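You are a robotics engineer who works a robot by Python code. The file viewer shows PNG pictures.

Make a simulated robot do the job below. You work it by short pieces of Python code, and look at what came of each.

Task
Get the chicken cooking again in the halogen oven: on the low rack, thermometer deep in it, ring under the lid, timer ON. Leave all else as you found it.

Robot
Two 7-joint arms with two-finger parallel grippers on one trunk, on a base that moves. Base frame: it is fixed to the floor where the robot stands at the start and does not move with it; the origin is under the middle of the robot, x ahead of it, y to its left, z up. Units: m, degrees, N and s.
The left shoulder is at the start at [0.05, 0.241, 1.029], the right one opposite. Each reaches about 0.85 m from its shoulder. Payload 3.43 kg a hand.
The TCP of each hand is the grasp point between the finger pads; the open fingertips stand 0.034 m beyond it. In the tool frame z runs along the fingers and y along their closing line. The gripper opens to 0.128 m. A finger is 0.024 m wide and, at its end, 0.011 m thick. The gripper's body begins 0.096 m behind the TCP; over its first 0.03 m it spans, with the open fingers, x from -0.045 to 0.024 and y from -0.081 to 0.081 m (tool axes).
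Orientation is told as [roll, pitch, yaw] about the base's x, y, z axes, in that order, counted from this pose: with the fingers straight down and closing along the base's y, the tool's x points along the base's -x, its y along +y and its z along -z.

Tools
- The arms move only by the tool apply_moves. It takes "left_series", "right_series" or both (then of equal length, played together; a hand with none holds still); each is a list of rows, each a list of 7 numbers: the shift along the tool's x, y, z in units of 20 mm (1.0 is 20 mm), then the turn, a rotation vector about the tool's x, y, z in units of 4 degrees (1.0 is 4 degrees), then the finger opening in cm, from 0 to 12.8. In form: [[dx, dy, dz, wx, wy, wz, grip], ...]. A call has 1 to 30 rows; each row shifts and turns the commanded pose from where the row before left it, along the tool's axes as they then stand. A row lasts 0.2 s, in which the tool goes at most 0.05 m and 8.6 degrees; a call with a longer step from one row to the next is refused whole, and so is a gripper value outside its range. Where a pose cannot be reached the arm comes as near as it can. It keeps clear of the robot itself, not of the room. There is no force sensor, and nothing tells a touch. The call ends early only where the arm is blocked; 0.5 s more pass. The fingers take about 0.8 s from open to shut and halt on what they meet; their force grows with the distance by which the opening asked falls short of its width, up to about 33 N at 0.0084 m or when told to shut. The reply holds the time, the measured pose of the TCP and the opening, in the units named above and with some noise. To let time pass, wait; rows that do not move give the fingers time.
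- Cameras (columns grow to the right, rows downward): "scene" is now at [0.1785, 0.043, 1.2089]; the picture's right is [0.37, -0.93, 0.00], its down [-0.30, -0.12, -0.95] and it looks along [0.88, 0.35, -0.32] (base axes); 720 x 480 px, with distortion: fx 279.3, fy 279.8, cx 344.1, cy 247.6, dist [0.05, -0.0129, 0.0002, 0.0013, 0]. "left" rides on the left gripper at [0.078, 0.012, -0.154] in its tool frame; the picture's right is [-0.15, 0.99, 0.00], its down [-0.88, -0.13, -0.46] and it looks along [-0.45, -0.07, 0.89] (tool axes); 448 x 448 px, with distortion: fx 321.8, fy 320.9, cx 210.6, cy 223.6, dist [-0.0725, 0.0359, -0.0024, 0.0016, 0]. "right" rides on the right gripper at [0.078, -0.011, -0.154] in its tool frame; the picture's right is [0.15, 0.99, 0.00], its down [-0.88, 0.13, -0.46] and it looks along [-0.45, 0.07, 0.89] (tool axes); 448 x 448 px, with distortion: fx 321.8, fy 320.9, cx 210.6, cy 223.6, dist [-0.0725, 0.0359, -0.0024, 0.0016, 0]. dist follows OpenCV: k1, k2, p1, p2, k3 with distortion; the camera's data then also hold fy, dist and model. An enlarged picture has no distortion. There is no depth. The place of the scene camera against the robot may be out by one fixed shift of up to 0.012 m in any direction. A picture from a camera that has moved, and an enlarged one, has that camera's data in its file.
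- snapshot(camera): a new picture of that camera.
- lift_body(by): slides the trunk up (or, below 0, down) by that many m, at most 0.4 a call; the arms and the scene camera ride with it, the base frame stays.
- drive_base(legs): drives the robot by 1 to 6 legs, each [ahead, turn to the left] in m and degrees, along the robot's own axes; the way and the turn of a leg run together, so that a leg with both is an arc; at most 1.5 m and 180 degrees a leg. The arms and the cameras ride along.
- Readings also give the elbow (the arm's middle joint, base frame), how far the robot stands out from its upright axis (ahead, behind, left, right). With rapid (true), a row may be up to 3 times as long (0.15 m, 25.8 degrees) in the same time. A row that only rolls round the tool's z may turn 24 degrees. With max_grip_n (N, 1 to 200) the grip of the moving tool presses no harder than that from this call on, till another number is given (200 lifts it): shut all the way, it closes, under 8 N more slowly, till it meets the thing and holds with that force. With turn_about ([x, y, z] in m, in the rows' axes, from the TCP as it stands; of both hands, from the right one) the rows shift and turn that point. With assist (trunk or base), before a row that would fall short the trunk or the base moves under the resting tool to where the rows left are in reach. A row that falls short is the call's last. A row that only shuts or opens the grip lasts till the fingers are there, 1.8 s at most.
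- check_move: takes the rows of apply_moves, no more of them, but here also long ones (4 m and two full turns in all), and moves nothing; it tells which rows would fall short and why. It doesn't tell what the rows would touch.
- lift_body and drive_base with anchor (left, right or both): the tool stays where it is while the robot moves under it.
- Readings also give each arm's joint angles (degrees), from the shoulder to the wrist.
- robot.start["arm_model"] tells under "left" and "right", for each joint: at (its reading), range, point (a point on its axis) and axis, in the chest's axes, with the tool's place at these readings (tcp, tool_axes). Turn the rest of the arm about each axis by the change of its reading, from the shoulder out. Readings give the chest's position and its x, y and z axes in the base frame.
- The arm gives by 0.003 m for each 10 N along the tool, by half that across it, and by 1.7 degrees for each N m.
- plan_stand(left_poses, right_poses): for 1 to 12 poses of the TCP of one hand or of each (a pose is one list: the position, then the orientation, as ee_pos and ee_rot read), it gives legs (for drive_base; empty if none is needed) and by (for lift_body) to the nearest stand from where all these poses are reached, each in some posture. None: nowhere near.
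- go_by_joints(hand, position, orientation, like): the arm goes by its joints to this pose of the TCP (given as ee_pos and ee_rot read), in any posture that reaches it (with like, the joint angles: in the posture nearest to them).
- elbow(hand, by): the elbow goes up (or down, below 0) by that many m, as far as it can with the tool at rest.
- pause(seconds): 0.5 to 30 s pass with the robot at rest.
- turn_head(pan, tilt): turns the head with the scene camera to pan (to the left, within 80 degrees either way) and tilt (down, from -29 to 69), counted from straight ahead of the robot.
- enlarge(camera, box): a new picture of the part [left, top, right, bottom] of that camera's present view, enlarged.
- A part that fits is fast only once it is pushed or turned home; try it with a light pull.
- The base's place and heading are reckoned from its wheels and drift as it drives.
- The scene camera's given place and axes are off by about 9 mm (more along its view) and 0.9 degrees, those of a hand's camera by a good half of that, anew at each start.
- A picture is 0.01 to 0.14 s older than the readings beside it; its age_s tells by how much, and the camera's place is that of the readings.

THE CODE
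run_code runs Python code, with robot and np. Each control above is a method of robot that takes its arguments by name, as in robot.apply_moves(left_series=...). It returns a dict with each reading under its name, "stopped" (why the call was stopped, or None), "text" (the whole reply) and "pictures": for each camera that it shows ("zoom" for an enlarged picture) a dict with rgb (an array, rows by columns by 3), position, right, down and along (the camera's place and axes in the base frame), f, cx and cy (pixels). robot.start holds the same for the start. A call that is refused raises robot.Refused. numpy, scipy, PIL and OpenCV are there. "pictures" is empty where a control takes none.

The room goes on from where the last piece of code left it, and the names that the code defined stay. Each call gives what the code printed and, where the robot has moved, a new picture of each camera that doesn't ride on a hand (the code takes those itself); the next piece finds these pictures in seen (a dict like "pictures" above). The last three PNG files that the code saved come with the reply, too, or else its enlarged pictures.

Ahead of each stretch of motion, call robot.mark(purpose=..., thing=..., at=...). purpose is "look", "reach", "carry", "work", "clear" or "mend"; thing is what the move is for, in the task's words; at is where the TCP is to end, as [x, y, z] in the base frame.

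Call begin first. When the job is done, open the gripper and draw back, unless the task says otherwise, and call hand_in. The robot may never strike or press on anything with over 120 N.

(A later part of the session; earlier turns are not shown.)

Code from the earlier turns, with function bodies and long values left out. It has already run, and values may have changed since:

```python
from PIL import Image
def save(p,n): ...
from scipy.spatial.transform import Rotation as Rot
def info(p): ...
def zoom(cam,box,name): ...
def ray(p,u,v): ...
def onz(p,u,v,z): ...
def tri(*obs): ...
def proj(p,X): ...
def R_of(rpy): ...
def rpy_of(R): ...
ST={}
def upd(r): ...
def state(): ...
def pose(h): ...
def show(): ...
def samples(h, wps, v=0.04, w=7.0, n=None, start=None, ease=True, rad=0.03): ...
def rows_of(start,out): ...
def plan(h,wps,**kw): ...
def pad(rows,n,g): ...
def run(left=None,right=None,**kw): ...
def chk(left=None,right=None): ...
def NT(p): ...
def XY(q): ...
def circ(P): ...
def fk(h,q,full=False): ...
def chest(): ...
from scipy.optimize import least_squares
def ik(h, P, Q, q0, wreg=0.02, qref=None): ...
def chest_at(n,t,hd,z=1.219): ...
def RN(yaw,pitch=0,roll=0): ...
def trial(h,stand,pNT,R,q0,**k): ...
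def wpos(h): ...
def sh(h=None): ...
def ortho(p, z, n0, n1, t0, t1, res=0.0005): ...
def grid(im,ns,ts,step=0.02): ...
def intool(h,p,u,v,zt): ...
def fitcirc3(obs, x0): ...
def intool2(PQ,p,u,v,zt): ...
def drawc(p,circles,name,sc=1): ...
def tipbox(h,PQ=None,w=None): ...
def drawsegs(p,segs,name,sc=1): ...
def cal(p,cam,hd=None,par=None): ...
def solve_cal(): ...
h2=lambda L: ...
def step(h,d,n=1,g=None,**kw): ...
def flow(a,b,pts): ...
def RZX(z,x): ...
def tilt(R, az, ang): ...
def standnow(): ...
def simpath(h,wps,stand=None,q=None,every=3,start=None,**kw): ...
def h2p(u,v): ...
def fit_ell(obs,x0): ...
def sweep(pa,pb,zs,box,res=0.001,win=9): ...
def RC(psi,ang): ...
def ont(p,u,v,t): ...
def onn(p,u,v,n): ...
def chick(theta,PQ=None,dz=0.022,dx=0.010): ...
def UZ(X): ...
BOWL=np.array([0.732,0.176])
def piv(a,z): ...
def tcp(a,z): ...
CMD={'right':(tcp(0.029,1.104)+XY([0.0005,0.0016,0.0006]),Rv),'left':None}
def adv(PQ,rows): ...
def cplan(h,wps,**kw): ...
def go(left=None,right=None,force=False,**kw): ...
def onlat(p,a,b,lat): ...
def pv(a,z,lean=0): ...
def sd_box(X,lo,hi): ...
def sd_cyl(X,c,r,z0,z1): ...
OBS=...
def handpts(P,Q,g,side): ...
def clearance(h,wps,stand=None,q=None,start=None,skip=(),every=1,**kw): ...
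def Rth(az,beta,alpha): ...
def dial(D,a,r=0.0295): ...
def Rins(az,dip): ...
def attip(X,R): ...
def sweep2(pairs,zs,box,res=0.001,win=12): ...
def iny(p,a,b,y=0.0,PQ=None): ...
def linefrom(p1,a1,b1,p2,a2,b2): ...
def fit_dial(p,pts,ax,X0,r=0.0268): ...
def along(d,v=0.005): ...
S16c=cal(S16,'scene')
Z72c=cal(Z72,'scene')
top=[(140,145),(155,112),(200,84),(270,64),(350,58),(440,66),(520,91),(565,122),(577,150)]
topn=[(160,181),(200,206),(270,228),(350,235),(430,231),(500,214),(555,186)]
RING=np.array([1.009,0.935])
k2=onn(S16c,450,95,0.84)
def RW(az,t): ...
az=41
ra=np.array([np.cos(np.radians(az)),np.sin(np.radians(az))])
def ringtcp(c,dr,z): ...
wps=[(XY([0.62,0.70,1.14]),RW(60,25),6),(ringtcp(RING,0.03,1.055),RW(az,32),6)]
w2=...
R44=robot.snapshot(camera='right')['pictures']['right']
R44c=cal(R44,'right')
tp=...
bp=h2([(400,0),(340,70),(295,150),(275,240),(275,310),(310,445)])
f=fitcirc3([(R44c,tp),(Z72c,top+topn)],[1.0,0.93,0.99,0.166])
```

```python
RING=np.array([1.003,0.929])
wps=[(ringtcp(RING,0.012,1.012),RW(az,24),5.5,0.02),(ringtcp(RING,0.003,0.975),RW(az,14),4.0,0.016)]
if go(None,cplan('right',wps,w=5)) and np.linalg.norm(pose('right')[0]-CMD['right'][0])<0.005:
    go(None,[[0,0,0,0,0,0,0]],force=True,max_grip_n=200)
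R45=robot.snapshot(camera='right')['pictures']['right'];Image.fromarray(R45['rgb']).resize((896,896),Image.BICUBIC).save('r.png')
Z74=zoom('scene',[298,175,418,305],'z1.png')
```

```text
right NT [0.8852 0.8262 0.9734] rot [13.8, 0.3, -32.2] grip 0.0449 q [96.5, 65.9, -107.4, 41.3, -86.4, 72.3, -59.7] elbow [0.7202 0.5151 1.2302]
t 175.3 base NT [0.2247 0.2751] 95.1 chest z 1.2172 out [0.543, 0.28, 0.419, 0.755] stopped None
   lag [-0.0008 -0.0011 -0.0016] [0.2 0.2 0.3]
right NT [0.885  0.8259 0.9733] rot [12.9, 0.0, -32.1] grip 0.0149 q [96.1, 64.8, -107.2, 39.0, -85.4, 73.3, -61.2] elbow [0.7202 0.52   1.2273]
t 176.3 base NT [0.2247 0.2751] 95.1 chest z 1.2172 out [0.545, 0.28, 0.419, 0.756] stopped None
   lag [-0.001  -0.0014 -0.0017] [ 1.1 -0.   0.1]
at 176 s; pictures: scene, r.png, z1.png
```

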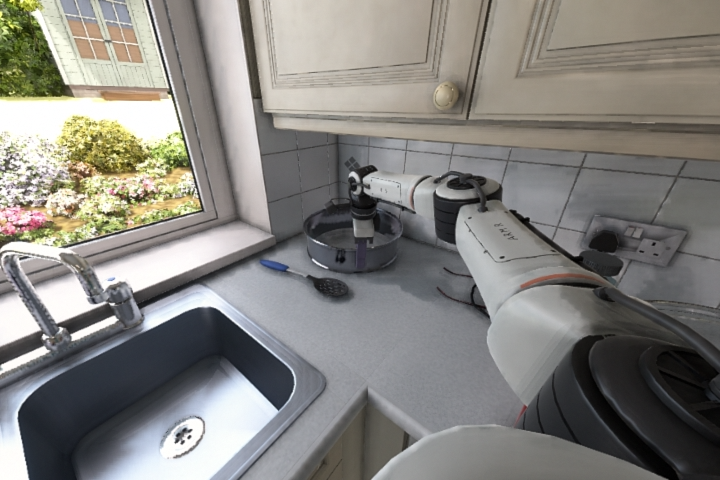

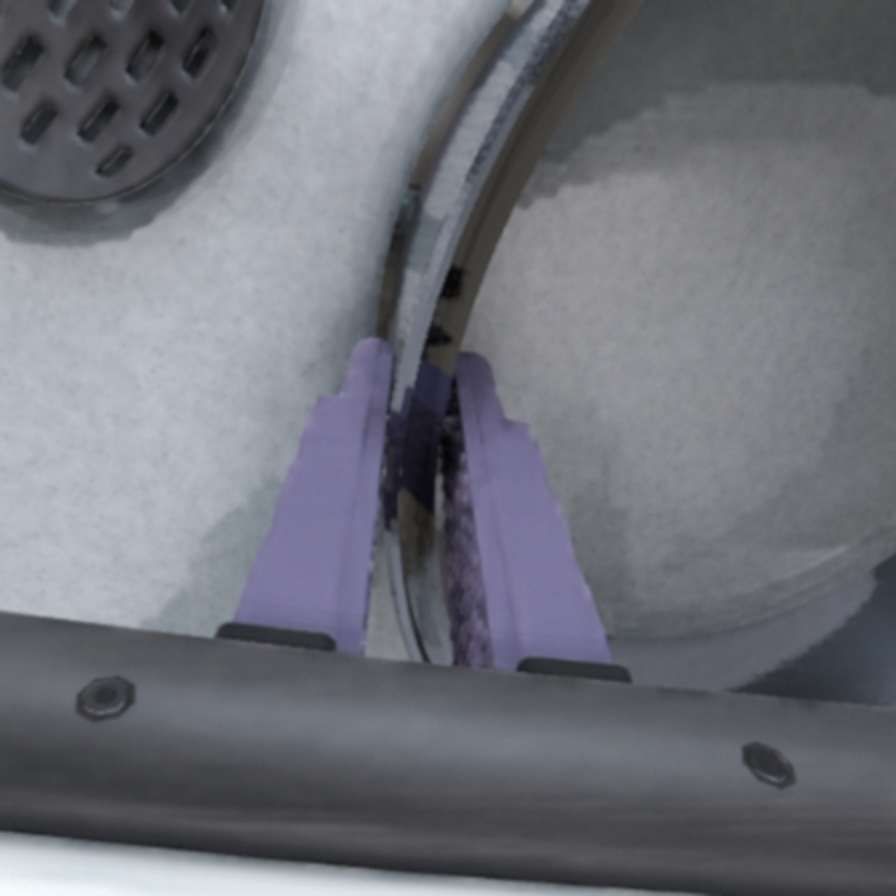

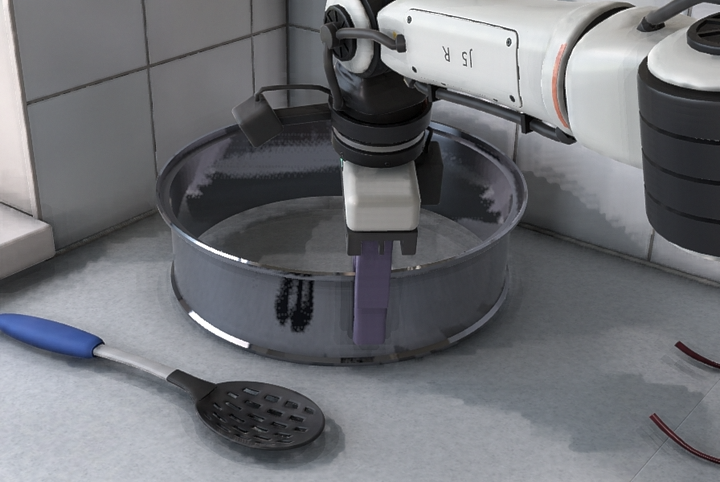

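```python
robot.mark(purpose='carry',thing='extender ring',at=XY([0.62,0.07,1.16]).tolist())
wps=[(ringtcp(RING,0.012,0.992),RW(az,14),0,0.012),(ringtcp(RING,0.045,1.018),RW(az,14),0,0.018),(ringtcp(RING,0.16,1.045),RW(az,14),0,0.035)]
clearance('right',wps,skip=('bowl',),every=2)
go(None,cplan('right',wps))
R46=robot.snapshot(camera='right')['pictures']['right'];Image.fromarray(R46['rgb']).resize((896,896),Image.BICUBIC).save('r.png')
Z75=zoom('scene',[280,150,440,300],'z1.png')
```

```text
0 [0.884 0.826 0.98 ] q [  98   66 -108   42  -87   73  -59] e0.000 el [0.72 0.51 1.23] hand cupboard 0.032 arm cupboard 0.061
2 [0.871 0.814 1.001] q [ 103   71 -108   52  -91   77  -54] e0.000 el [0.73 0.49 1.24] hand cupboard 0.024 arm cupboard 0.055
4 [0.844 0.791 1.021] q [ 108   77 -107   67  -96   82  -47] e0.000 el [0.75 0.46 1.24] hand cupboard 0.034 arm cupboard 0.062
6 [0.795 0.748 1.037] q [ 112   86 -104   87 -100   89  -35] e0.000 el [0.76 0.41 1.23] hand cupboard 0.066 arm cupboard 0.071
8 [0.768 0.724 1.045] q [ 113   90 -103   97 -101   93  -30] e0.000 el [0.77 0.39 1.22] hand cupboard 0.087 arm cupboard 0.070
right NT [0.7658 0.7225 1.0443] rot [13.7, -0.1, -32.3] grip 0.0149 q [111.6, 90.2, -101.3, 97.3, -100.9, 93.6, -29.8] elbow [0.7656 0.3972 1.2209]
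t 179.2 base NT [0.2247 0.2751] 95.1 chest z 1.2175 out [0.452, 0.28, 0.419, 0.627] stopped None
   lag [-0.0017 -0.0018 -0.0007] [ 0.3 -0.2  0.3]
at 179 s; pictures: scene, r.png, z1.png
```

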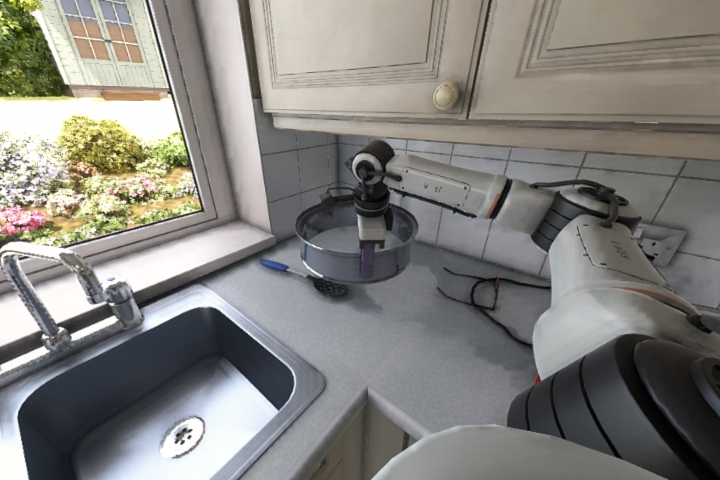

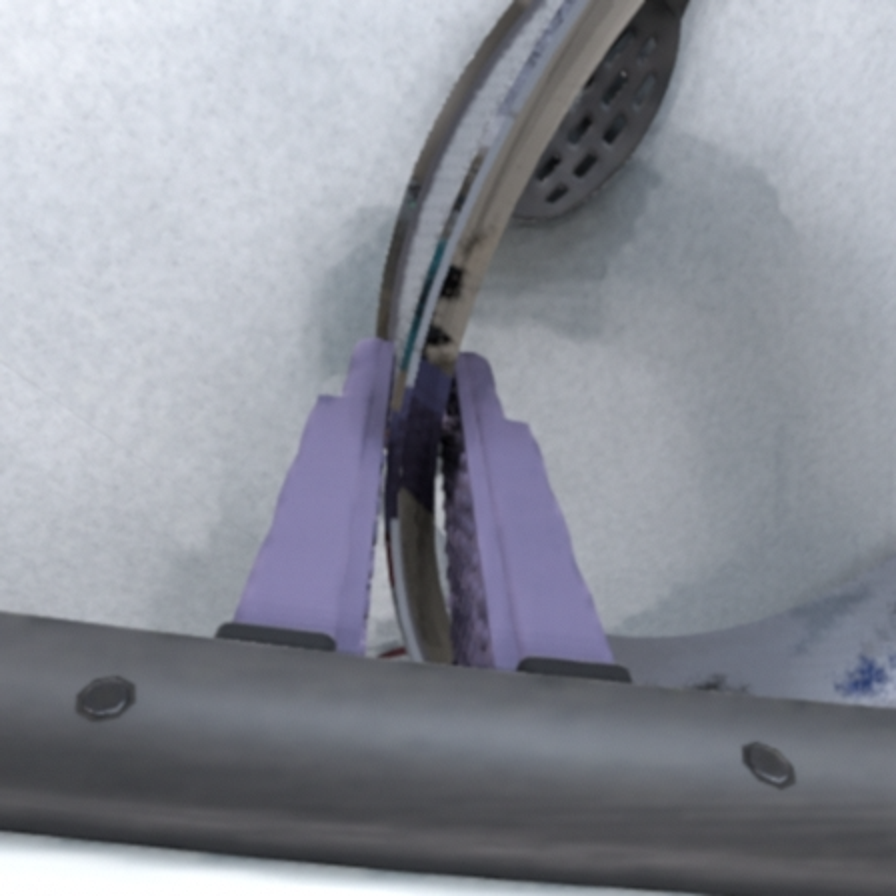

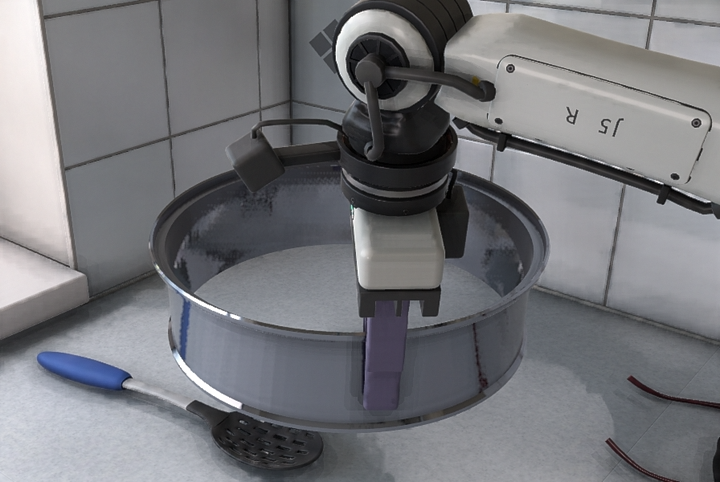

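```python
def circ_pts(c,ax,r,n=240):
    b=np.cross(ax,[1,0,0.]) if abs(ax[0])<0.9 else np.cross(ax,[0,1,0.]);b/=np.linalg.norm(b);e=np.cross(ax,b);t=np.linspace(0,2*np.pi,n,endpoint=False)
    return c+r*(np.outer(np.cos(t),b)+np.outer(np.sin(t),e))
def curve_res(p,C,uv):
    q=proj(p,C);dep=(C-p['position'])@p['along'];o=[]
    for a_,b_ in uv:
        d=np.linalg.norm(q-[a_,b_],axis=1);d[dep<0.02]=1e9;i=d.argmin();t=q[(i+1)%len(q)]-q[i-1];t/=np.linalg.norm(t);e=np.array([a_,b_])-q[i]
        o.append((e[0]*t[1]-e[1]*t[0])/p['f']*dep[i]*1000)
    return o
def fit_ring(obs,c0,H=0.092):
    # obs: (picture,'top'/'bot',points); returns bottom centre and axis
    def f(x):
        ax=np.array([x[3],x[4],1.]);ax/=np.linalg.norm(ax);o=[]
        for p,k,uv in obs: o+=curve_res(p,circ_pts(x[:3]+ax*(H if k=='top' else 0.002),ax,0.166 if k=='top' else 0.159),uv)
        return np.array(o)
    s=least_squares(f,np.r_[c0,0,0],x_scale=[.01,.01,.01,.05,.05],diff_step=None);ax=np.array([*s.x[3:5],1.]);return s.x[:3],ax/np.linalg.norm(ax),s.fun
Z75c=cal(Z75,'scene');R46c=cal(R46,'right');P,Q=pose('right')
c,ax,res=fit_ring([(Z75c,'top',[(149,245),(160,212),(190,188),(220,174),(480,177),(520,199),(545,232),(549,258),(535,287),(490,319),(450,331),(330,338),(260,329),(200,308),(165,280)]),(Z75c,'bot',[(169,340),(185,375),(225,406),(280,426),(340,432),(420,424),(480,400),(515,368)]),(R46c,'bot',h2([(517,0),(460,75),(415,165),(388,245),(377,325)])),(R46c,'top',h2([(575,0),(510,95),(460,195),(425,285),(400,370),(386,480),(392,590),(412,655)]))],XY([0.88,0.82,0.98]))
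print(NT(c),NT(ax),np.degrees(np.arccos(ax[2])),res.round(1))
RGc,RGa=Q.T@(c-P),Q.T@ax;print(RGc,RGa)
def ringpose(cNT,az):
    R0_=RW(az,10);a0=R0_@RGa;v=np.cross(a0,[0,0,1.]);R_=Rot.from_rotvec(v/np.linalg.norm(v)*np.arcsin(np.linalg.norm(v))).as_matrix()@R0_
    return XY(cNT)-R_@RGc,R_
def RL(az,pitch,up=True):
    z=[np.cos(np.radians(az))*np.cos(np.radians(pitch)),np.sin(np.radians(az))*np.cos(np.radians(pitch)),-np.sin(np.radians(pitch))];return RZX(z,[0,0,1 if up else -1])
for stand in ((0.25,-0.09,0),(0.25,-0.12,-8),(0.25,-0.2,0)):
    print(stand);q=np.array([115,10,-85,80,-68,100,0.])
    for z in (1.14,1.09):
        p,R_=ringpose([*BOWL,z],45);q=trial('right',stand,NT(p),R_,q)
    q=np.array([-70,10,85,60,70,70,-30.])
    for p,a_ in (([0.85,-0.285,1.18],0),([0.70,-0.2,1.42],-20),([0.715,0.19,1.42],-45),([0.73,0.19,1.42],-80)):
        q=trial('left',stand,p,RL(a_,30),q)
```

```text
[0.8762 0.8393 0.9872] [-0.0517 -0.048   0.9975] 4.044934417046425 [ 1.4  0.7  1.2  1.2  0.4  0.8  3.1  1.8 -0.4 -2.6 -2.   0.  -0.8 -1.1  0.6  2.5  1.5  0.8  0.6  2.1  2.9  4.   4.4  1.5  0.2 -0.2 -1.  -1.1  1.3
  0.2 -0.1 -0.5 -1.1 -1.3 -2.  -2. ]
[0.0167 0.1418 0.0933] [-0.0045  0.1678 -0.9858]
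(0.25, -0.09, 0)
right [0.634 0.055 1.208] q [117. -10. -78.  71. -73.  97. -50.] err 0.000 0.0 elbow [ 0.568 -0.26   1.359] wrist [0.605 0.027 1.441]
right [0.634 0.055 1.158] q [112.  -8. -82.  77. -76.  92. -47.] err 0.000 0.0 elbow [ 0.58  -0.267  1.337] wrist [0.605 0.027 1.391]
left [ 0.85  -0.285  1.18 ] q [ 103.  -20.  -90.   61. -137.   81.   84.] err 0.008 2.6 elbow [0.578 0.026 1.281] wrist [ 0.643 -0.267  1.296]
left [ 0.7  -0.2   1.42] q [ 124.   -0.  -62.   86. -114.   97.   65.] err 0.000 0.0 elbow [0.552 0.133 1.399] wrist [ 0.508 -0.13   1.538]
left [0.715 0.19  1.42 ] q [ 93.  50. -19.  91. -84. 104.   1.] err 0.000 0.0 elbow [0.503 0.384 1.249] wrist [0.57  0.334 1.538]
left [0.73 0.19 1.42] q [106.  44. -38.  54. -61. 112. -37.] err 0.000 0.0 elbow [0.517 0.359 1.297] wrist [0.694 0.391 1.538]
(0.25, -0.12, -8)
right [0.634 0.055 1.208] q [128. -20. -90.  61. -57.  85. -61.] err 0.008 2.8 elbow [ 0.505 -0.273  1.395] wrist [0.599 0.009 1.438]
right [0.634 0.055 1.158] q [121. -20. -90.  66. -64.  82. -57.] err 0.006 2.0 elbow [ 0.524 -0.276  1.367] wrist [0.601 0.014 1.389]
left [ 0.85  -0.285  1.18 ] q [  86.  -10.  -70.   74. -161.   99.   73.] err 0.000 0.0 elbow [0.623 0.    1.205] wrist [ 0.646 -0.285  1.298]
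left [ 0.7  -0.2   1.42] q [ 115.    7.  -51.   96. -122.  112.   63.] err 0.000 0.0 elbow [0.608 0.093 1.363] wrist [ 0.508 -0.13   1.538]
left [0.715 0.19  1.42 ] q [ 91.  59.  -8.  91. -84. 112.   1.] err 0.000 0.0 elbow [0.531 0.351 1.24 ] wrist [0.57  0.334 1.538]
left [0.73 0.19 1.42] q [116.  61. -55.  56. -50. 112. -40.] err 0.000 0.0 elbow [0.512 0.352 1.302] wrist [0.694 0.391 1.538]
(0.25, -0.2, 0)
right [0.634 0.055 1.208] q [126. -20. -90.  59. -61.  81. -54.] err 0.023 7.8 elbow [ 0.531 -0.316  1.385] wrist [ 0.594 -0.026  1.431]
right [0.634 0.055 1.158] q [119. -20. -90.  63. -68.  79. -51.] err 0.021 6.9 elbow [ 0.549 -0.316  1.357] wrist [ 0.597 -0.021  1.384]
left [ 0.85  -0.285  1.18 ] q [  83.   -6.  -67.   84. -161.   97.   69.] err 0.000 0.0 elbow [ 0.605 -0.008  1.188] wrist [ 0.646 -0.285  1.298]
left [ 0.7  -0.2   1.42] q [ 109.    9.  -43.  101. -121.  112.   55.] err 0.000 0.0 elbow [0.586 0.078 1.335] wrist [ 0.508 -0.13   1.538]
left [0.715 0.19  1.42 ] q [ 95.  55. -14.  74. -86. 112. -16.] err 0.000 0.0 elbow [0.481 0.291 1.254] wrist [0.57  0.334 1.538]
left [0.73 0.19 1.42] q [ 143.   46. -137.   31.   -1.  112.  -72.] err 0.008 3.1 elbow [0.446 0.256 1.389] wrist [0.678 0.385 1.53 ]
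at 179 s; pictures: none, as the robot has not moved
```

```python
upd(robot.drive_base(legs=[[-0.17,0]]));CMD['right']=None;sh('right')
def rel(x,y):
    s=standnow();h=np.radians(s[2]);return np.array([s[0]+x*np.cos(h)-y*np.sin(h),s[1]+x*np.sin(h)+y*np.cos(h)])
hd=standnow()[2]
p1,R1_=ringpose([*rel(0.52,-0.40),1.03],hd-25);p2,R2_=ringpose([*rel(0.52,-0.15),1.10],hd+10);p3,R3_=ringpose([*rel(0.475,0.10),1.145],hd+40)
wps=[(p1,R1_,0),(p2,R2_,0),(p3,R3_,0)]
clearance('right',wps,skip=('bowl',),every=2)
if not ST['stopped'] and go(None,cplan('right',wps)):
    s=standnow();turn=-s[2];Rr_=(s[1]+0.085)/(1-np.cos(np.radians(s[2])));print(Rr_)
    n1=s[0]-Rr_*np.sin(np.radians(s[2]))
    upd(robot.drive_base(legs=[[-Rr_*np.radians(s[2]),turn],[0.24-n1,0]]));CMD['right']=None;sh('right')
    upd(robot.turn_head(pan=25,tilt=35))
```

```text
right NT [0.7784 0.5579 1.0439] rot [14.0, 0.2, -32.1] grip 0.0149 q [111.6, 90.5, -101.2, 97.9, -101.1, 93.4, -29.5] elbow [0.7831 0.2285 1.2201]
t 181.0 base NT [0.2383 0.1108] 95.7 chest z 1.2173 out [0.45, 0.28, 0.419, 0.625] stopped None
0 [0.76  0.555 1.048] q [ 112   91 -101  101 -100   95  -29] e0.000 el [0.78 0.23 1.22] hand cupboard 0.090 arm cupboard 0.060
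2 [0.688 0.541 1.065] q [114  89 -99 112 -96  99 -26] e0.000 el [0.78 0.24 1.22] hand counter 0.131 arm cupboard 0.059
4 [0.616 0.528 1.082] q [115  84 -97 120 -89 101 -22] e0.000 el [0.77 0.26 1.24] hand counter 0.148 arm cupboard 0.058
6 [0.545 0.515 1.1  ] q [117  76 -95 124 -82 101 -18] e0.000 el [0.76 0.3  1.26] hand counter 0.170 arm cupboard 0.056
8 [0.486 0.509 1.127] q [119  67 -92 125 -76 100 -21] e0.000 el [0.74 0.33 1.28] hand counter 0.214 arm cupboard 0.064
10 [0.428 0.502 1.153] q [120  57 -89 123 -71  99 -25] e0.000 el [0.71 0.37 1.31] hand counter 0.267 arm cupboard 0.089
12 [0.363 0.494 1.176] q [121  46 -86 118 -67  98 -30] e0.000 el [0.66 0.4  1.34] hand counter 0.325 arm cupboard 0.132
14 [0.291 0.486 1.194] q [121  33 -83 112 -65  96 -35] e0.000 el [0.6  0.43 1.36] hand counter 0.390 arm cupboard 0.192
16 [0.227 0.478 1.21 ] q [121  22 -81 103 -64  96 -42] e0.000 el [0.55 0.44 1.37] hand counter 0.449 arm cupboard 0.250
17 [0.214 0.477 1.213] q [121  20 -81 101 -64  96 -44] e0.000 el [0.53 0.45 1.37] hand counter 0.461 arm cupboard 0.261
right NT [0.2158 0.4764 1.2126] rot [9.2, -0.7, 62.7] grip 0.0149 q [120.4, 18.7, -80.6, 99.9, -64.8, 96.6, -44.3] elbow [0.5307 0.4448 1.3713]
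t 185.3 base NT [0.2383 0.1102] 95.7 chest z 1.2159 out [0.421, 0.28, 0.419, 0.378] stopped None
   lag [ 0.0015 -0.0002 -0.0007] [ 0.5 -0.4 -0.1]
0.17759329821957257
right NT [ 0.6038 -0.1007  1.2123] rot [9.4, -0.4, -33.4] grip 0.0149 q [120.2, 19.0, -80.4, 100.2, -64.8, 96.3, -44.2] elbow [ 0.5421 -0.4138  1.3694]
t 191.1 base NT [ 0.2413 -0.0862] -0.3999999999999986 chest z 1.2174 out [0.421, 0.28, 0.419, 0.38] stopped None
at 193 s; pictures: scene
```

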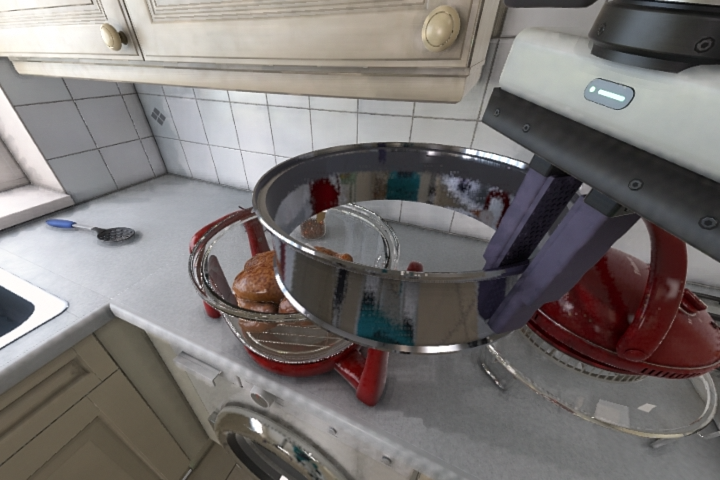

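```python
S17=seen['scene']
Z76=zoom('scene',[235,130,565,360],'z1.png');Z77=zoom('scene',[175,190,415,350],'z2.png')
R47=robot.snapshot(camera='right')['pictures']['right'];Image.fromarray(R47['rgb']).resize((896,896),Image.BICUBIC).save('r.png')
Z76c=cal(Z76,'scene');Z77c=cal(Z77,'scene');R47c=cal(R47,'right')
def ringsegs(c,ax,H=0.092): 
    return [np.r_[C,C[:1]] for C in (circ_pts(c+ax*0.002,ax,0.159,90),circ_pts(c+ax*H,ax,0.166,90))]
P,Q=pose('right');drawsegs(Z76c,ringsegs(P+Q@RGc,Q@RGa),'z1.png')
```

```text
at 193 s; pictures: z2.png, r.png, z1.png
```

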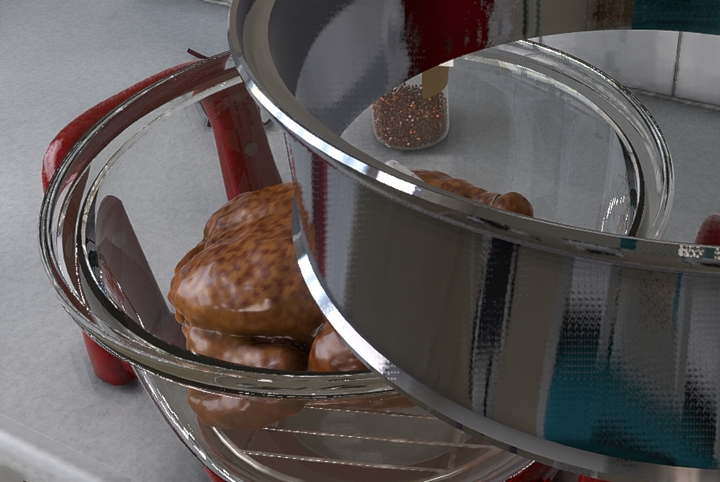

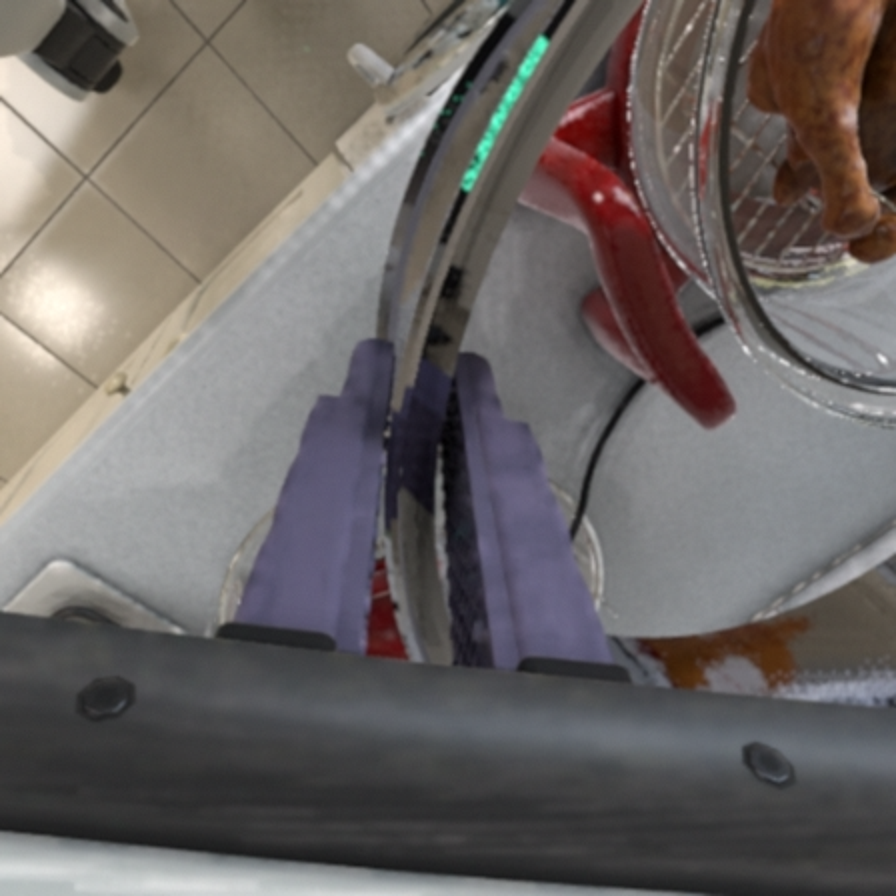

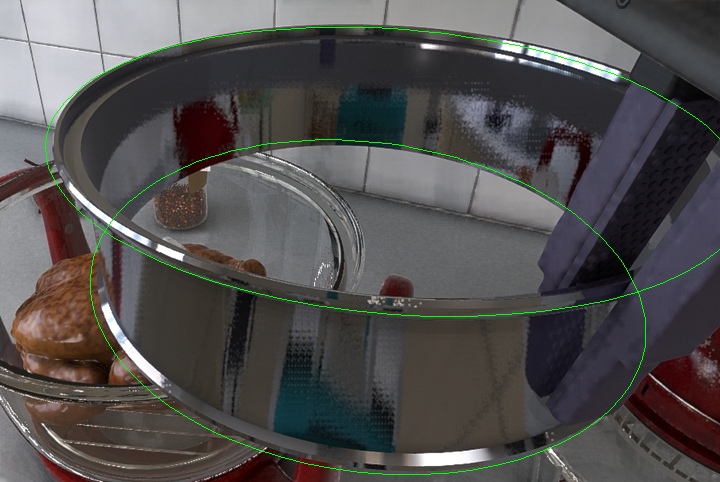

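```python
def fit_ring2(obs,c0):
    def f(x):
        ax=np.array([x[3],x[4],1.]);ax/=np.linalg.norm(ax);o=[]
        G={'top':(x[5],x[6]),'bot':(0.001,x[7]),'in':(0.0,x[8])}
        for p,k,uv,PQ in obs:
            c=x[:3]+ax*G[k][0];a_=ax
            if PQ is not None:
                P,Q=pose('right');c=PQ[0]+PQ[1]@Q.T@(c-P);a_=PQ[1]@Q.T@ax
            o+=curve_res(p,circ_pts(c,a_,G[k][1],360),uv)
        return np.r_[o,(x[5]-0.09)*300,(x[6]-0.166)*500,(x[7]-0.159)*500,(x[8]-0.15)*200]
    s=least_squares(f,np.r_[c0,0,0,0.09,0.166,0.159,0.15],x_scale=[.01,.01,.01,.05,.05,.01,.01,.01,.01]);ax=np.array([*s.x[3:5],1.]);return s.x[:3],ax/np.linalg.norm(ax),s.x[5:],s.fun
obs=[(Z76c,'top',[(50,160),(62,115),(100,78),(160,48),(240,31),(340,26),(440,29),(540,46),(620,71),(70,197),(120,233),(200,270),(300,297),(400,306),(500,305),(600,290)],None),
 (Z76c,'bot',[(97,270),(102,320),(135,370),(200,418),(290,455),(400,468),(480,462),(550,442)],None),
 (Z76c,'in',[(130,215),(200,168),(280,149),(360,146),(450,160),(520,190)],None),
 (R47c,'bot',h2([(510,0),(455,85),(415,165),(388,245),(377,325)]),None),(R47c,'top',h2([(570,0),(510,95),(460,195),(425,285),(400,370),(386,480),(392,590),(412,655)]),None),
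 (R47c,'in',h2([(620,636),(700,636),(780,618),(850,585),(893,556)]),None)]
c,ax,g,res=fit_ring2(obs,P+Q@RGc);print(NT(c),NT(ax),g,res.round(1));print(Q.T@(c-P),Q.T@ax)
bo=[(38,220),(50,175),(90,125),(150,82),(225,52),(550,50),(610,80),(655,120),(674,170),(668,215),(50,285),(90,335),(150,372),(220,394),(300,401),(380,393)]
ho=h2([(700,40),(692,150),(698,250),(728,330),(780,385),(840,415),(890,428)])
for z in (1.095,1.10,1.105): print(z,circ([NT(onz(Z77c,a_,b_,z)) for a_,b_ in bo]))
print(fitcirc3([(Z77c,bo),(R47c,ho)],[0.73,0.18,1.1,0.167]))
```

```text
[0.7139 0.0073 1.1444] [0.0087 0.0162 0.9998] [0.0924 0.1673 0.1587 0.1549] [-0.   2.3  1.1 -1.6 -1.6  0.2 -0.9 -0.1  1.2 -0.6  0.2 -0.4 -1.  -0.   0.5  1.5 -0.3 -0.9 -0.5 -0.  -0.4  0.9  1.4  1.9 -0.2 -0.1  1.2  1.2  1.3
  4.7 -0.3  0.2 -0.2 -0.8 -0.7  0.7  0.2 -0.  -0.3 -0.8 -0.7 -0.9 -0.4 -0.1 -1.3 -2.5 -2.  -0.7  0.7  0.6 -0.2  1. ]
[0.0133 0.1412 0.0919] [ 0.0016  0.1801 -0.9836]
1.095 (array([0.7374, 0.1789]), np.float64(0.16981464776079608), np.float64(0.0032640995691444186))
1.1 (array([0.7312, 0.1744]), np.float64(0.16656660482571362), np.float64(0.003201667171909034))
1.105 (array([0.725, 0.17 ]), np.float64(0.16331856189063407), np.float64(0.0031392347746761473))
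(array([0.731 , 0.1712, 1.1   , 0.1667]), np.float64(4.975721753081149))
at 193 s; pictures: none, as the robot has not moved
```

```python
RGc,RGa=Q.T@(c-P),Q.T@ax
BOWL=np.array([0.731,0.173])
azr=47
p1,R1_=ringpose([0.728,0.15,1.14],azr);p2,R2_=ringpose([*BOWL,1.12],azr)
robot.mark(purpose='carry',thing='extender ring',at=ringpose([*BOWL,1.09],azr)[0].tolist())
go(None,cplan('right',[(p1,R1_,0,0.03),(p2,R2_,0,0.012)]))
Z78=zoom('scene',[170,120,430,340],'z1.png');Z78c=cal(Z78,'scene')
R48=robot.snapshot(camera='right')['pictures']['right'];R48c=cal(R48,'right')
P,Q=pose('right');print(NT(P+Q@RGc),NT(Q@RGa))
rimseg=[np.r_[C,C[:1]] for C in [circ_pts(XY([*BOWL,1.10]),np.array([0,0,1.]),0.1667,90)]]
Image.fromarray(R48['rgb']).resize((896,896),Image.BICUBIC).save('r.png')
drawsegs(Z78c,ringsegs(P+Q@RGc,Q@RGa)[:1]+rimseg,'z2.png',2)
```

```text
right NT [0.6378 0.0489 1.1857] rot [10.4, 0.0, -26.1] grip 0.0149 q [116.8, -7.4, -83.0, 72.9, -71.4, 91.9, -54.0] elbow [ 0.5564 -0.2739  1.358 ]
t 195.2 base NT [ 0.2353 -0.0882] -0.5 chest z 1.2174 out [0.447, 0.28, 0.419, 0.298] stopped None
   lag [ 0.003  -0.0013  0.0008] [-0.  -0.1  0.1]
[0.7343 0.1715 1.1208] [-0.0015  0.0008  1.    ]
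at 195 s; pictures: scene, z1.png, r.png, z2.png
```

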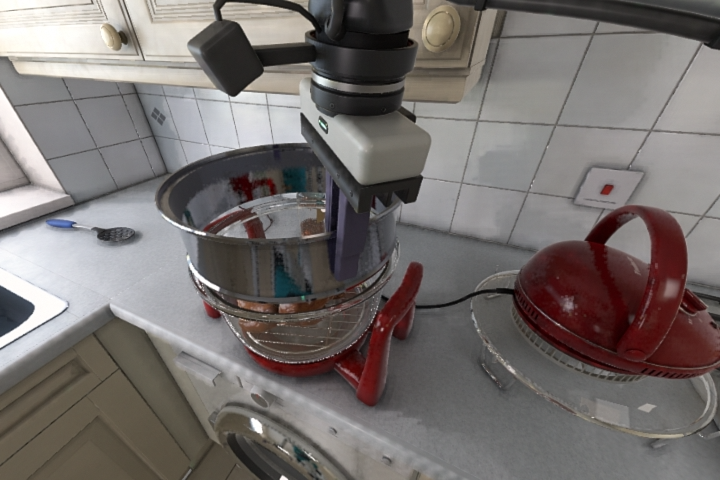

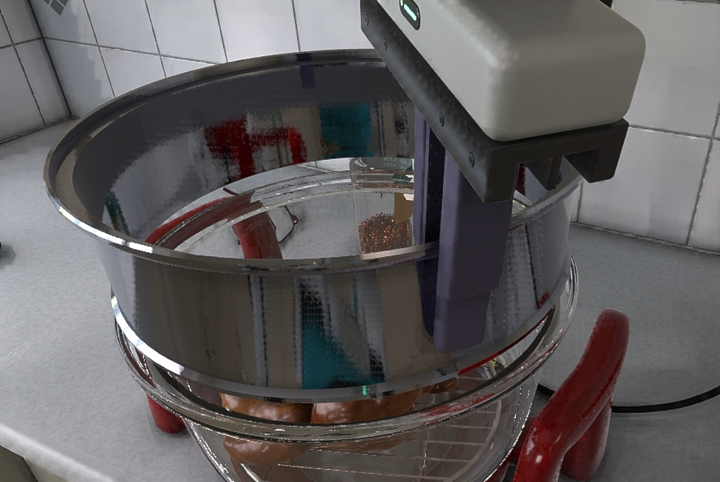

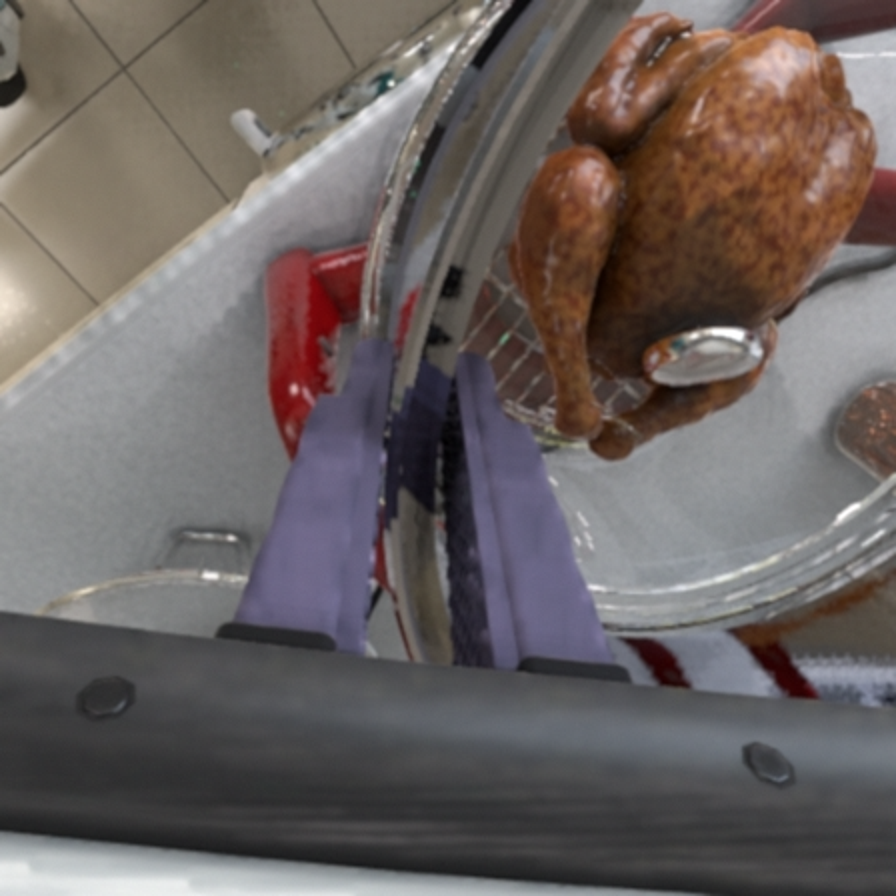

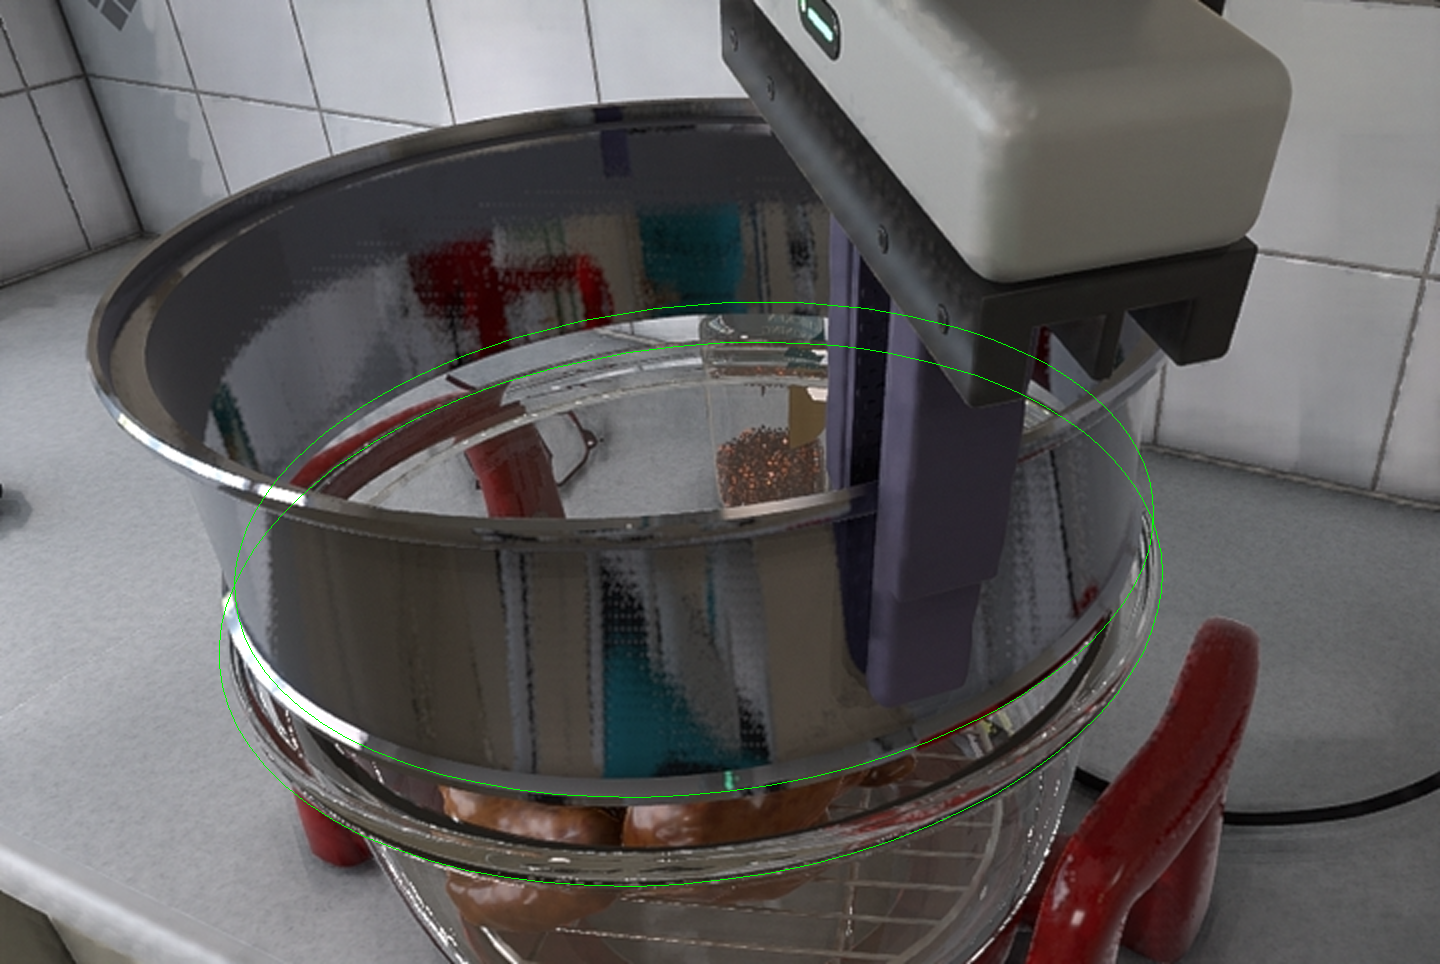

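```python
bo2=h2([(228,640),(240,705),(290,780),(370,835),(500,878),(630,886),(780,868),(920,820),(1040,750),(1120,665),(1155,580),(1150,520),(520,388),(640,352)])
rb2=h2([(222,590),(240,650),(290,710),(370,755),(490,792),(630,805),(780,790),(900,752),(1020,690),(1100,620),(1143,530)])
for z in (1.096,1.10,1.104): print('bowl',z,circ([NT(onz(Z78c,a_,b_,z)) for a_,b_ in bo2]))
for z in (1.118,1.121,1.124): print('ring',z,circ([NT(onz(Z78c,a_,b_,z)) for a_,b_ in rb2]))
RZ48=zoom('right',[150,0,350,200],'z1.png');RZ48c=cal(RZ48,'right')
hb=h2([(492,0),(440,70),(398,150),(370,235),(358,320)]);hr=h2([(512,0),(455,85),(415,165),(388,245),(377,325)])
print('bowl r',[round(np.linalg.norm(NT(onz(R48c,a_,b_,1.098))[:2]-BOWL),4) for a_,b_ in hb])
print('ring r',[round(np.linalg.norm(NT(onz(R48c,a_,b_,1.122))[:2]-BOWL),4) for a_,b_ in hr])
print('far bowl',[round(np.linalg.norm(NT(onz(R48c,a_,b_,1.102))[:2]-BOWL),4) for a_,b_ in h2([(620,628),(700,626),(780,602),(850,568),(890,540)])])
print('far ring inner',[round(np.linalg.norm(NT(onz(R48c,a_,b_,1.121))[:2]-BOWL),4) for a_,b_ in h2([(620,636),(700,634),(780,615),(850,582),(893,553)])])
print(S17['position'],seen['scene']['position'],Z78['position'])
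```

```text
bowl 1.096 (array([0.7342, 0.1754]), np.float64(0.16583839317855154), np.float64(0.004947239411265375))
bowl 1.1 (array([0.7292, 0.1719]), np.float64(0.1632910728453364), np.float64(0.004871248542660522))
bowl 1.104 (array([0.7243, 0.1684]), np.float64(0.16074375251212017), np.float64(0.004795257674054809))
ring 1.118 (array([0.7363, 0.1773]), np.float64(0.1606885647354689), np.float64(0.00146076100909881))
ring 1.121 (array([0.7322, 0.1744]), np.float64(0.15866658150036125), np.float64(0.00144237989855861))
ring 1.124 (array([0.7282, 0.1715]), np.float64(0.15664459826524912), np.float64(0.0014239987880202976))
bowl r [np.float64(0.1609), np.float64(0.1618), np.float64(0.1627), np.float64(0.1636), np.float64(0.1646)]
ring r [np.float64(0.1598), np.float64(0.1598), np.float64(0.1603), np.float64(0.1609), np.float64(0.1607)]
far bowl [np.float64(0.1668), np.float64(0.1711), np.float64(0.1722), np.float64(0.1737), np.float64(0.1727)]
far ring inner [np.float64(0.155), np.float64(0.155), np.float64(0.1561), np.float64(0.1551), np.float64(0.1531)]
[0.4019 0.0772 1.3648] [0.4019 0.0774 1.3648] [0.4019 0.0774 1.3648]
at 195 s; pictures: z1.png
```

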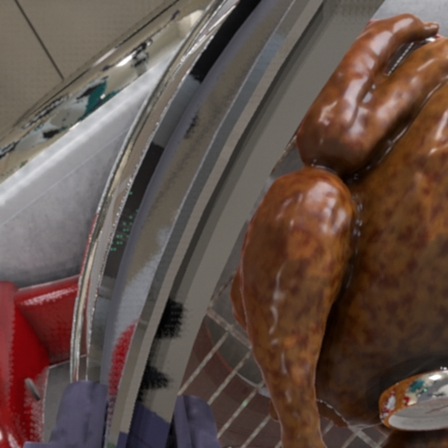

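```python
P0,Q0=CMD['right']
go(None,cplan('right',[(P0+XY([0.0045,0,-0.006]),Q0,0,0.006),(P0+XY([0.0045,0,-0.021]),Q0,0,0.005)]))
P,Q=pose('right');print(NT(P+Q@RGc),NT(Q@RGa))
Z79=zoom('scene',[175,200,415,350],'z1.png')
RZ49=zoom('right',[150,0,350,200],'z2.png')
RZ50=zoom('right',[288,200,448,360],'z3.png')
```

```text
right NT [0.6418 0.0485 1.1648] rot [10.5, 0.1, -26.1] grip 0.0149 q [114.7, -7.1, -84.6, 74.3, -73.0, 89.9, -53.7] elbow [ 0.561  -0.2764  1.345 ]
t 196.9 base NT [ 0.2353 -0.0882] -0.5 chest z 1.2175 out [0.452, 0.28, 0.419, 0.297] stopped None
   lag [ 0.0025 -0.0017  0.0009] [-0.1 -0.   0.1]
[0.7383 0.1712 1.1002] [-0.0014 -0.0017  1.    ]
at 197 s; pictures: scene, z1.png, z2.png, z3.png
```

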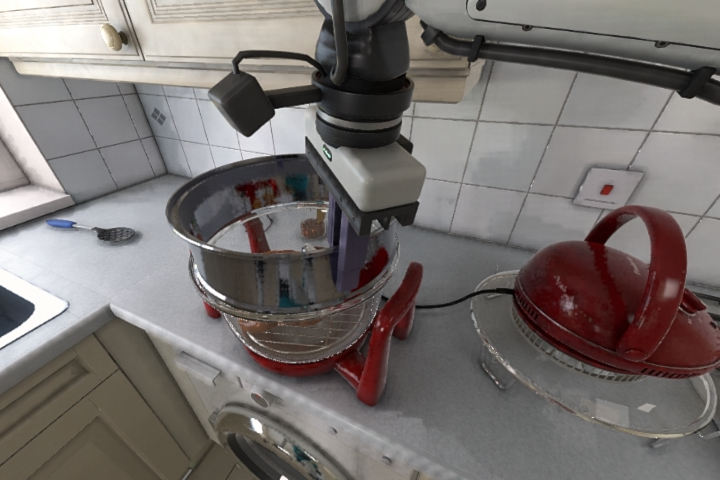

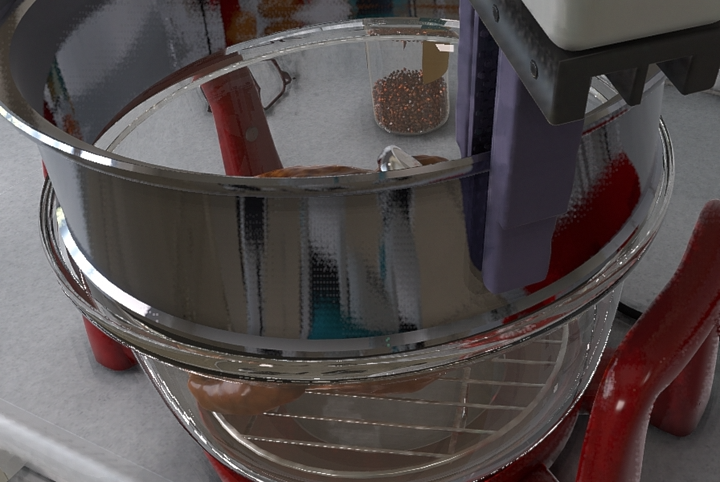

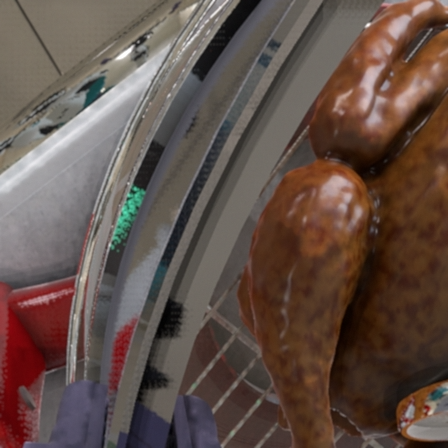

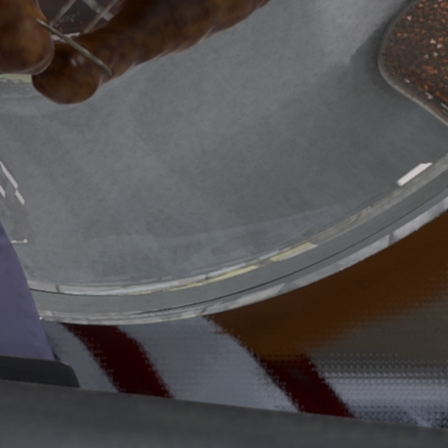

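```python
for dz in (0.010,0.004,0.003,0.003):
    P0,Q0=CMD['right'];go(None,cplan('right',[(P0+np.array([0,0,-dz]),Q0,0,0.004)],ease=False),force=True)
    P,Q=pose('right');print('ring',NT(P+Q@RGc),NT(Q@RGa))
    if P[2]-CMD['right'][0][2]>0.0032 or np.degrees(Rot.from_matrix(CMD['right'][1].T@Q).magnitude())>0.9: break
Z80=zoom('scene',[160,140,415,350],'z1.png')
RZ51=zoom('right',[150,0,350,200],'z2.png')
RZ52=zoom('right',[288,200,448,360],'z3.png')
```

```text
right NT [0.6421 0.0489 1.164 ] rot [10.9, -0.6, -26.1] grip 0.0149 q [114.7, -7.0, -84.7, 75.0, -73.6, 89.6, -53.2] elbow [ 0.561  -0.2764  1.345 ]
t 197.7 base NT [ 0.2353 -0.0883] -0.5 chest z 1.2167 out [0.45, 0.28, 0.419, 0.298] stopped None
   lag [ 0.0028 -0.0013  0.0101] [-0.5 -0.7 -0. ]
ring [0.7394 0.1715 1.1003] [-0.0151  0.0016  0.9999]
at 198 s; pictures: scene, z1.png, z2.png, z3.png
```

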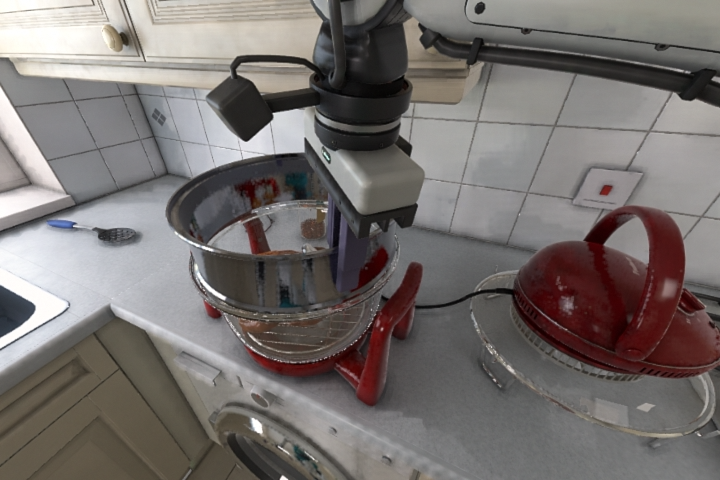

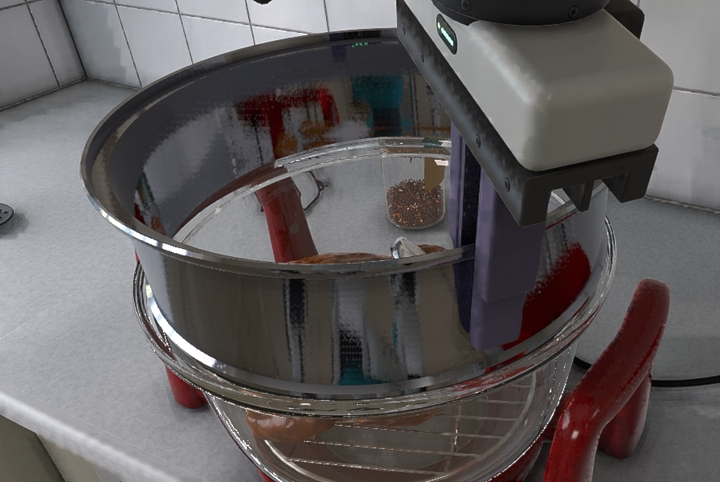

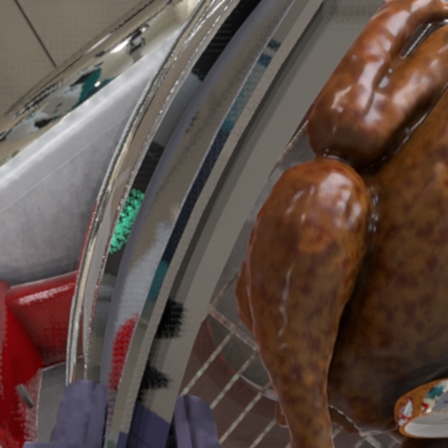

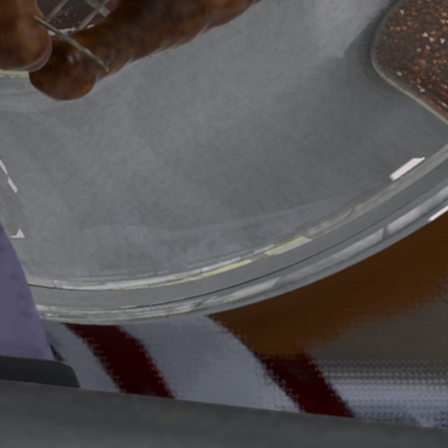

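```python
robot.mark(purpose='clear',thing='extender ring',at=XY([0.58,-0.02,1.26]).tolist())
P0,Q0=CMD['right'];v=Q0.T@(np.array([0,0,0.008])+XY([-0.001,0.001,0]))/0.02
go(None,[[*map(float,v),0,0,0,0],[0,0,0,0,0,0,4.5],[0,0,0,0,0,0,4.5],[0,0,0,0,0,0,4.5]],force=True)
Z81=zoom('scene',[178,235,278,325],'z1.png')
Z82=zoom('scene',[325,215,415,315],'z2.png')
RZ53=zoom('right',[150,0,350,200],'z3.png')
```

```text
right NT [0.6421 0.0505 1.1627] rot [10.2, 0.3, -26.2] grip 0.0449 q [114.4, -7.4, -84.6, 74.2, -73.0, 89.8, -53.6] elbow [ 0.5623 -0.2736  1.3448]
t 199.0 base NT [ 0.2353 -0.0882] -0.5 chest z 1.2175 out [0.451, 0.28, 0.419, 0.298] stopped None
   lag [ 0.0038 -0.0007  0.0008] [0.2 0.2 0.2]
at 199 s; pictures: scene, z1.png, z2.png, z3.png
```

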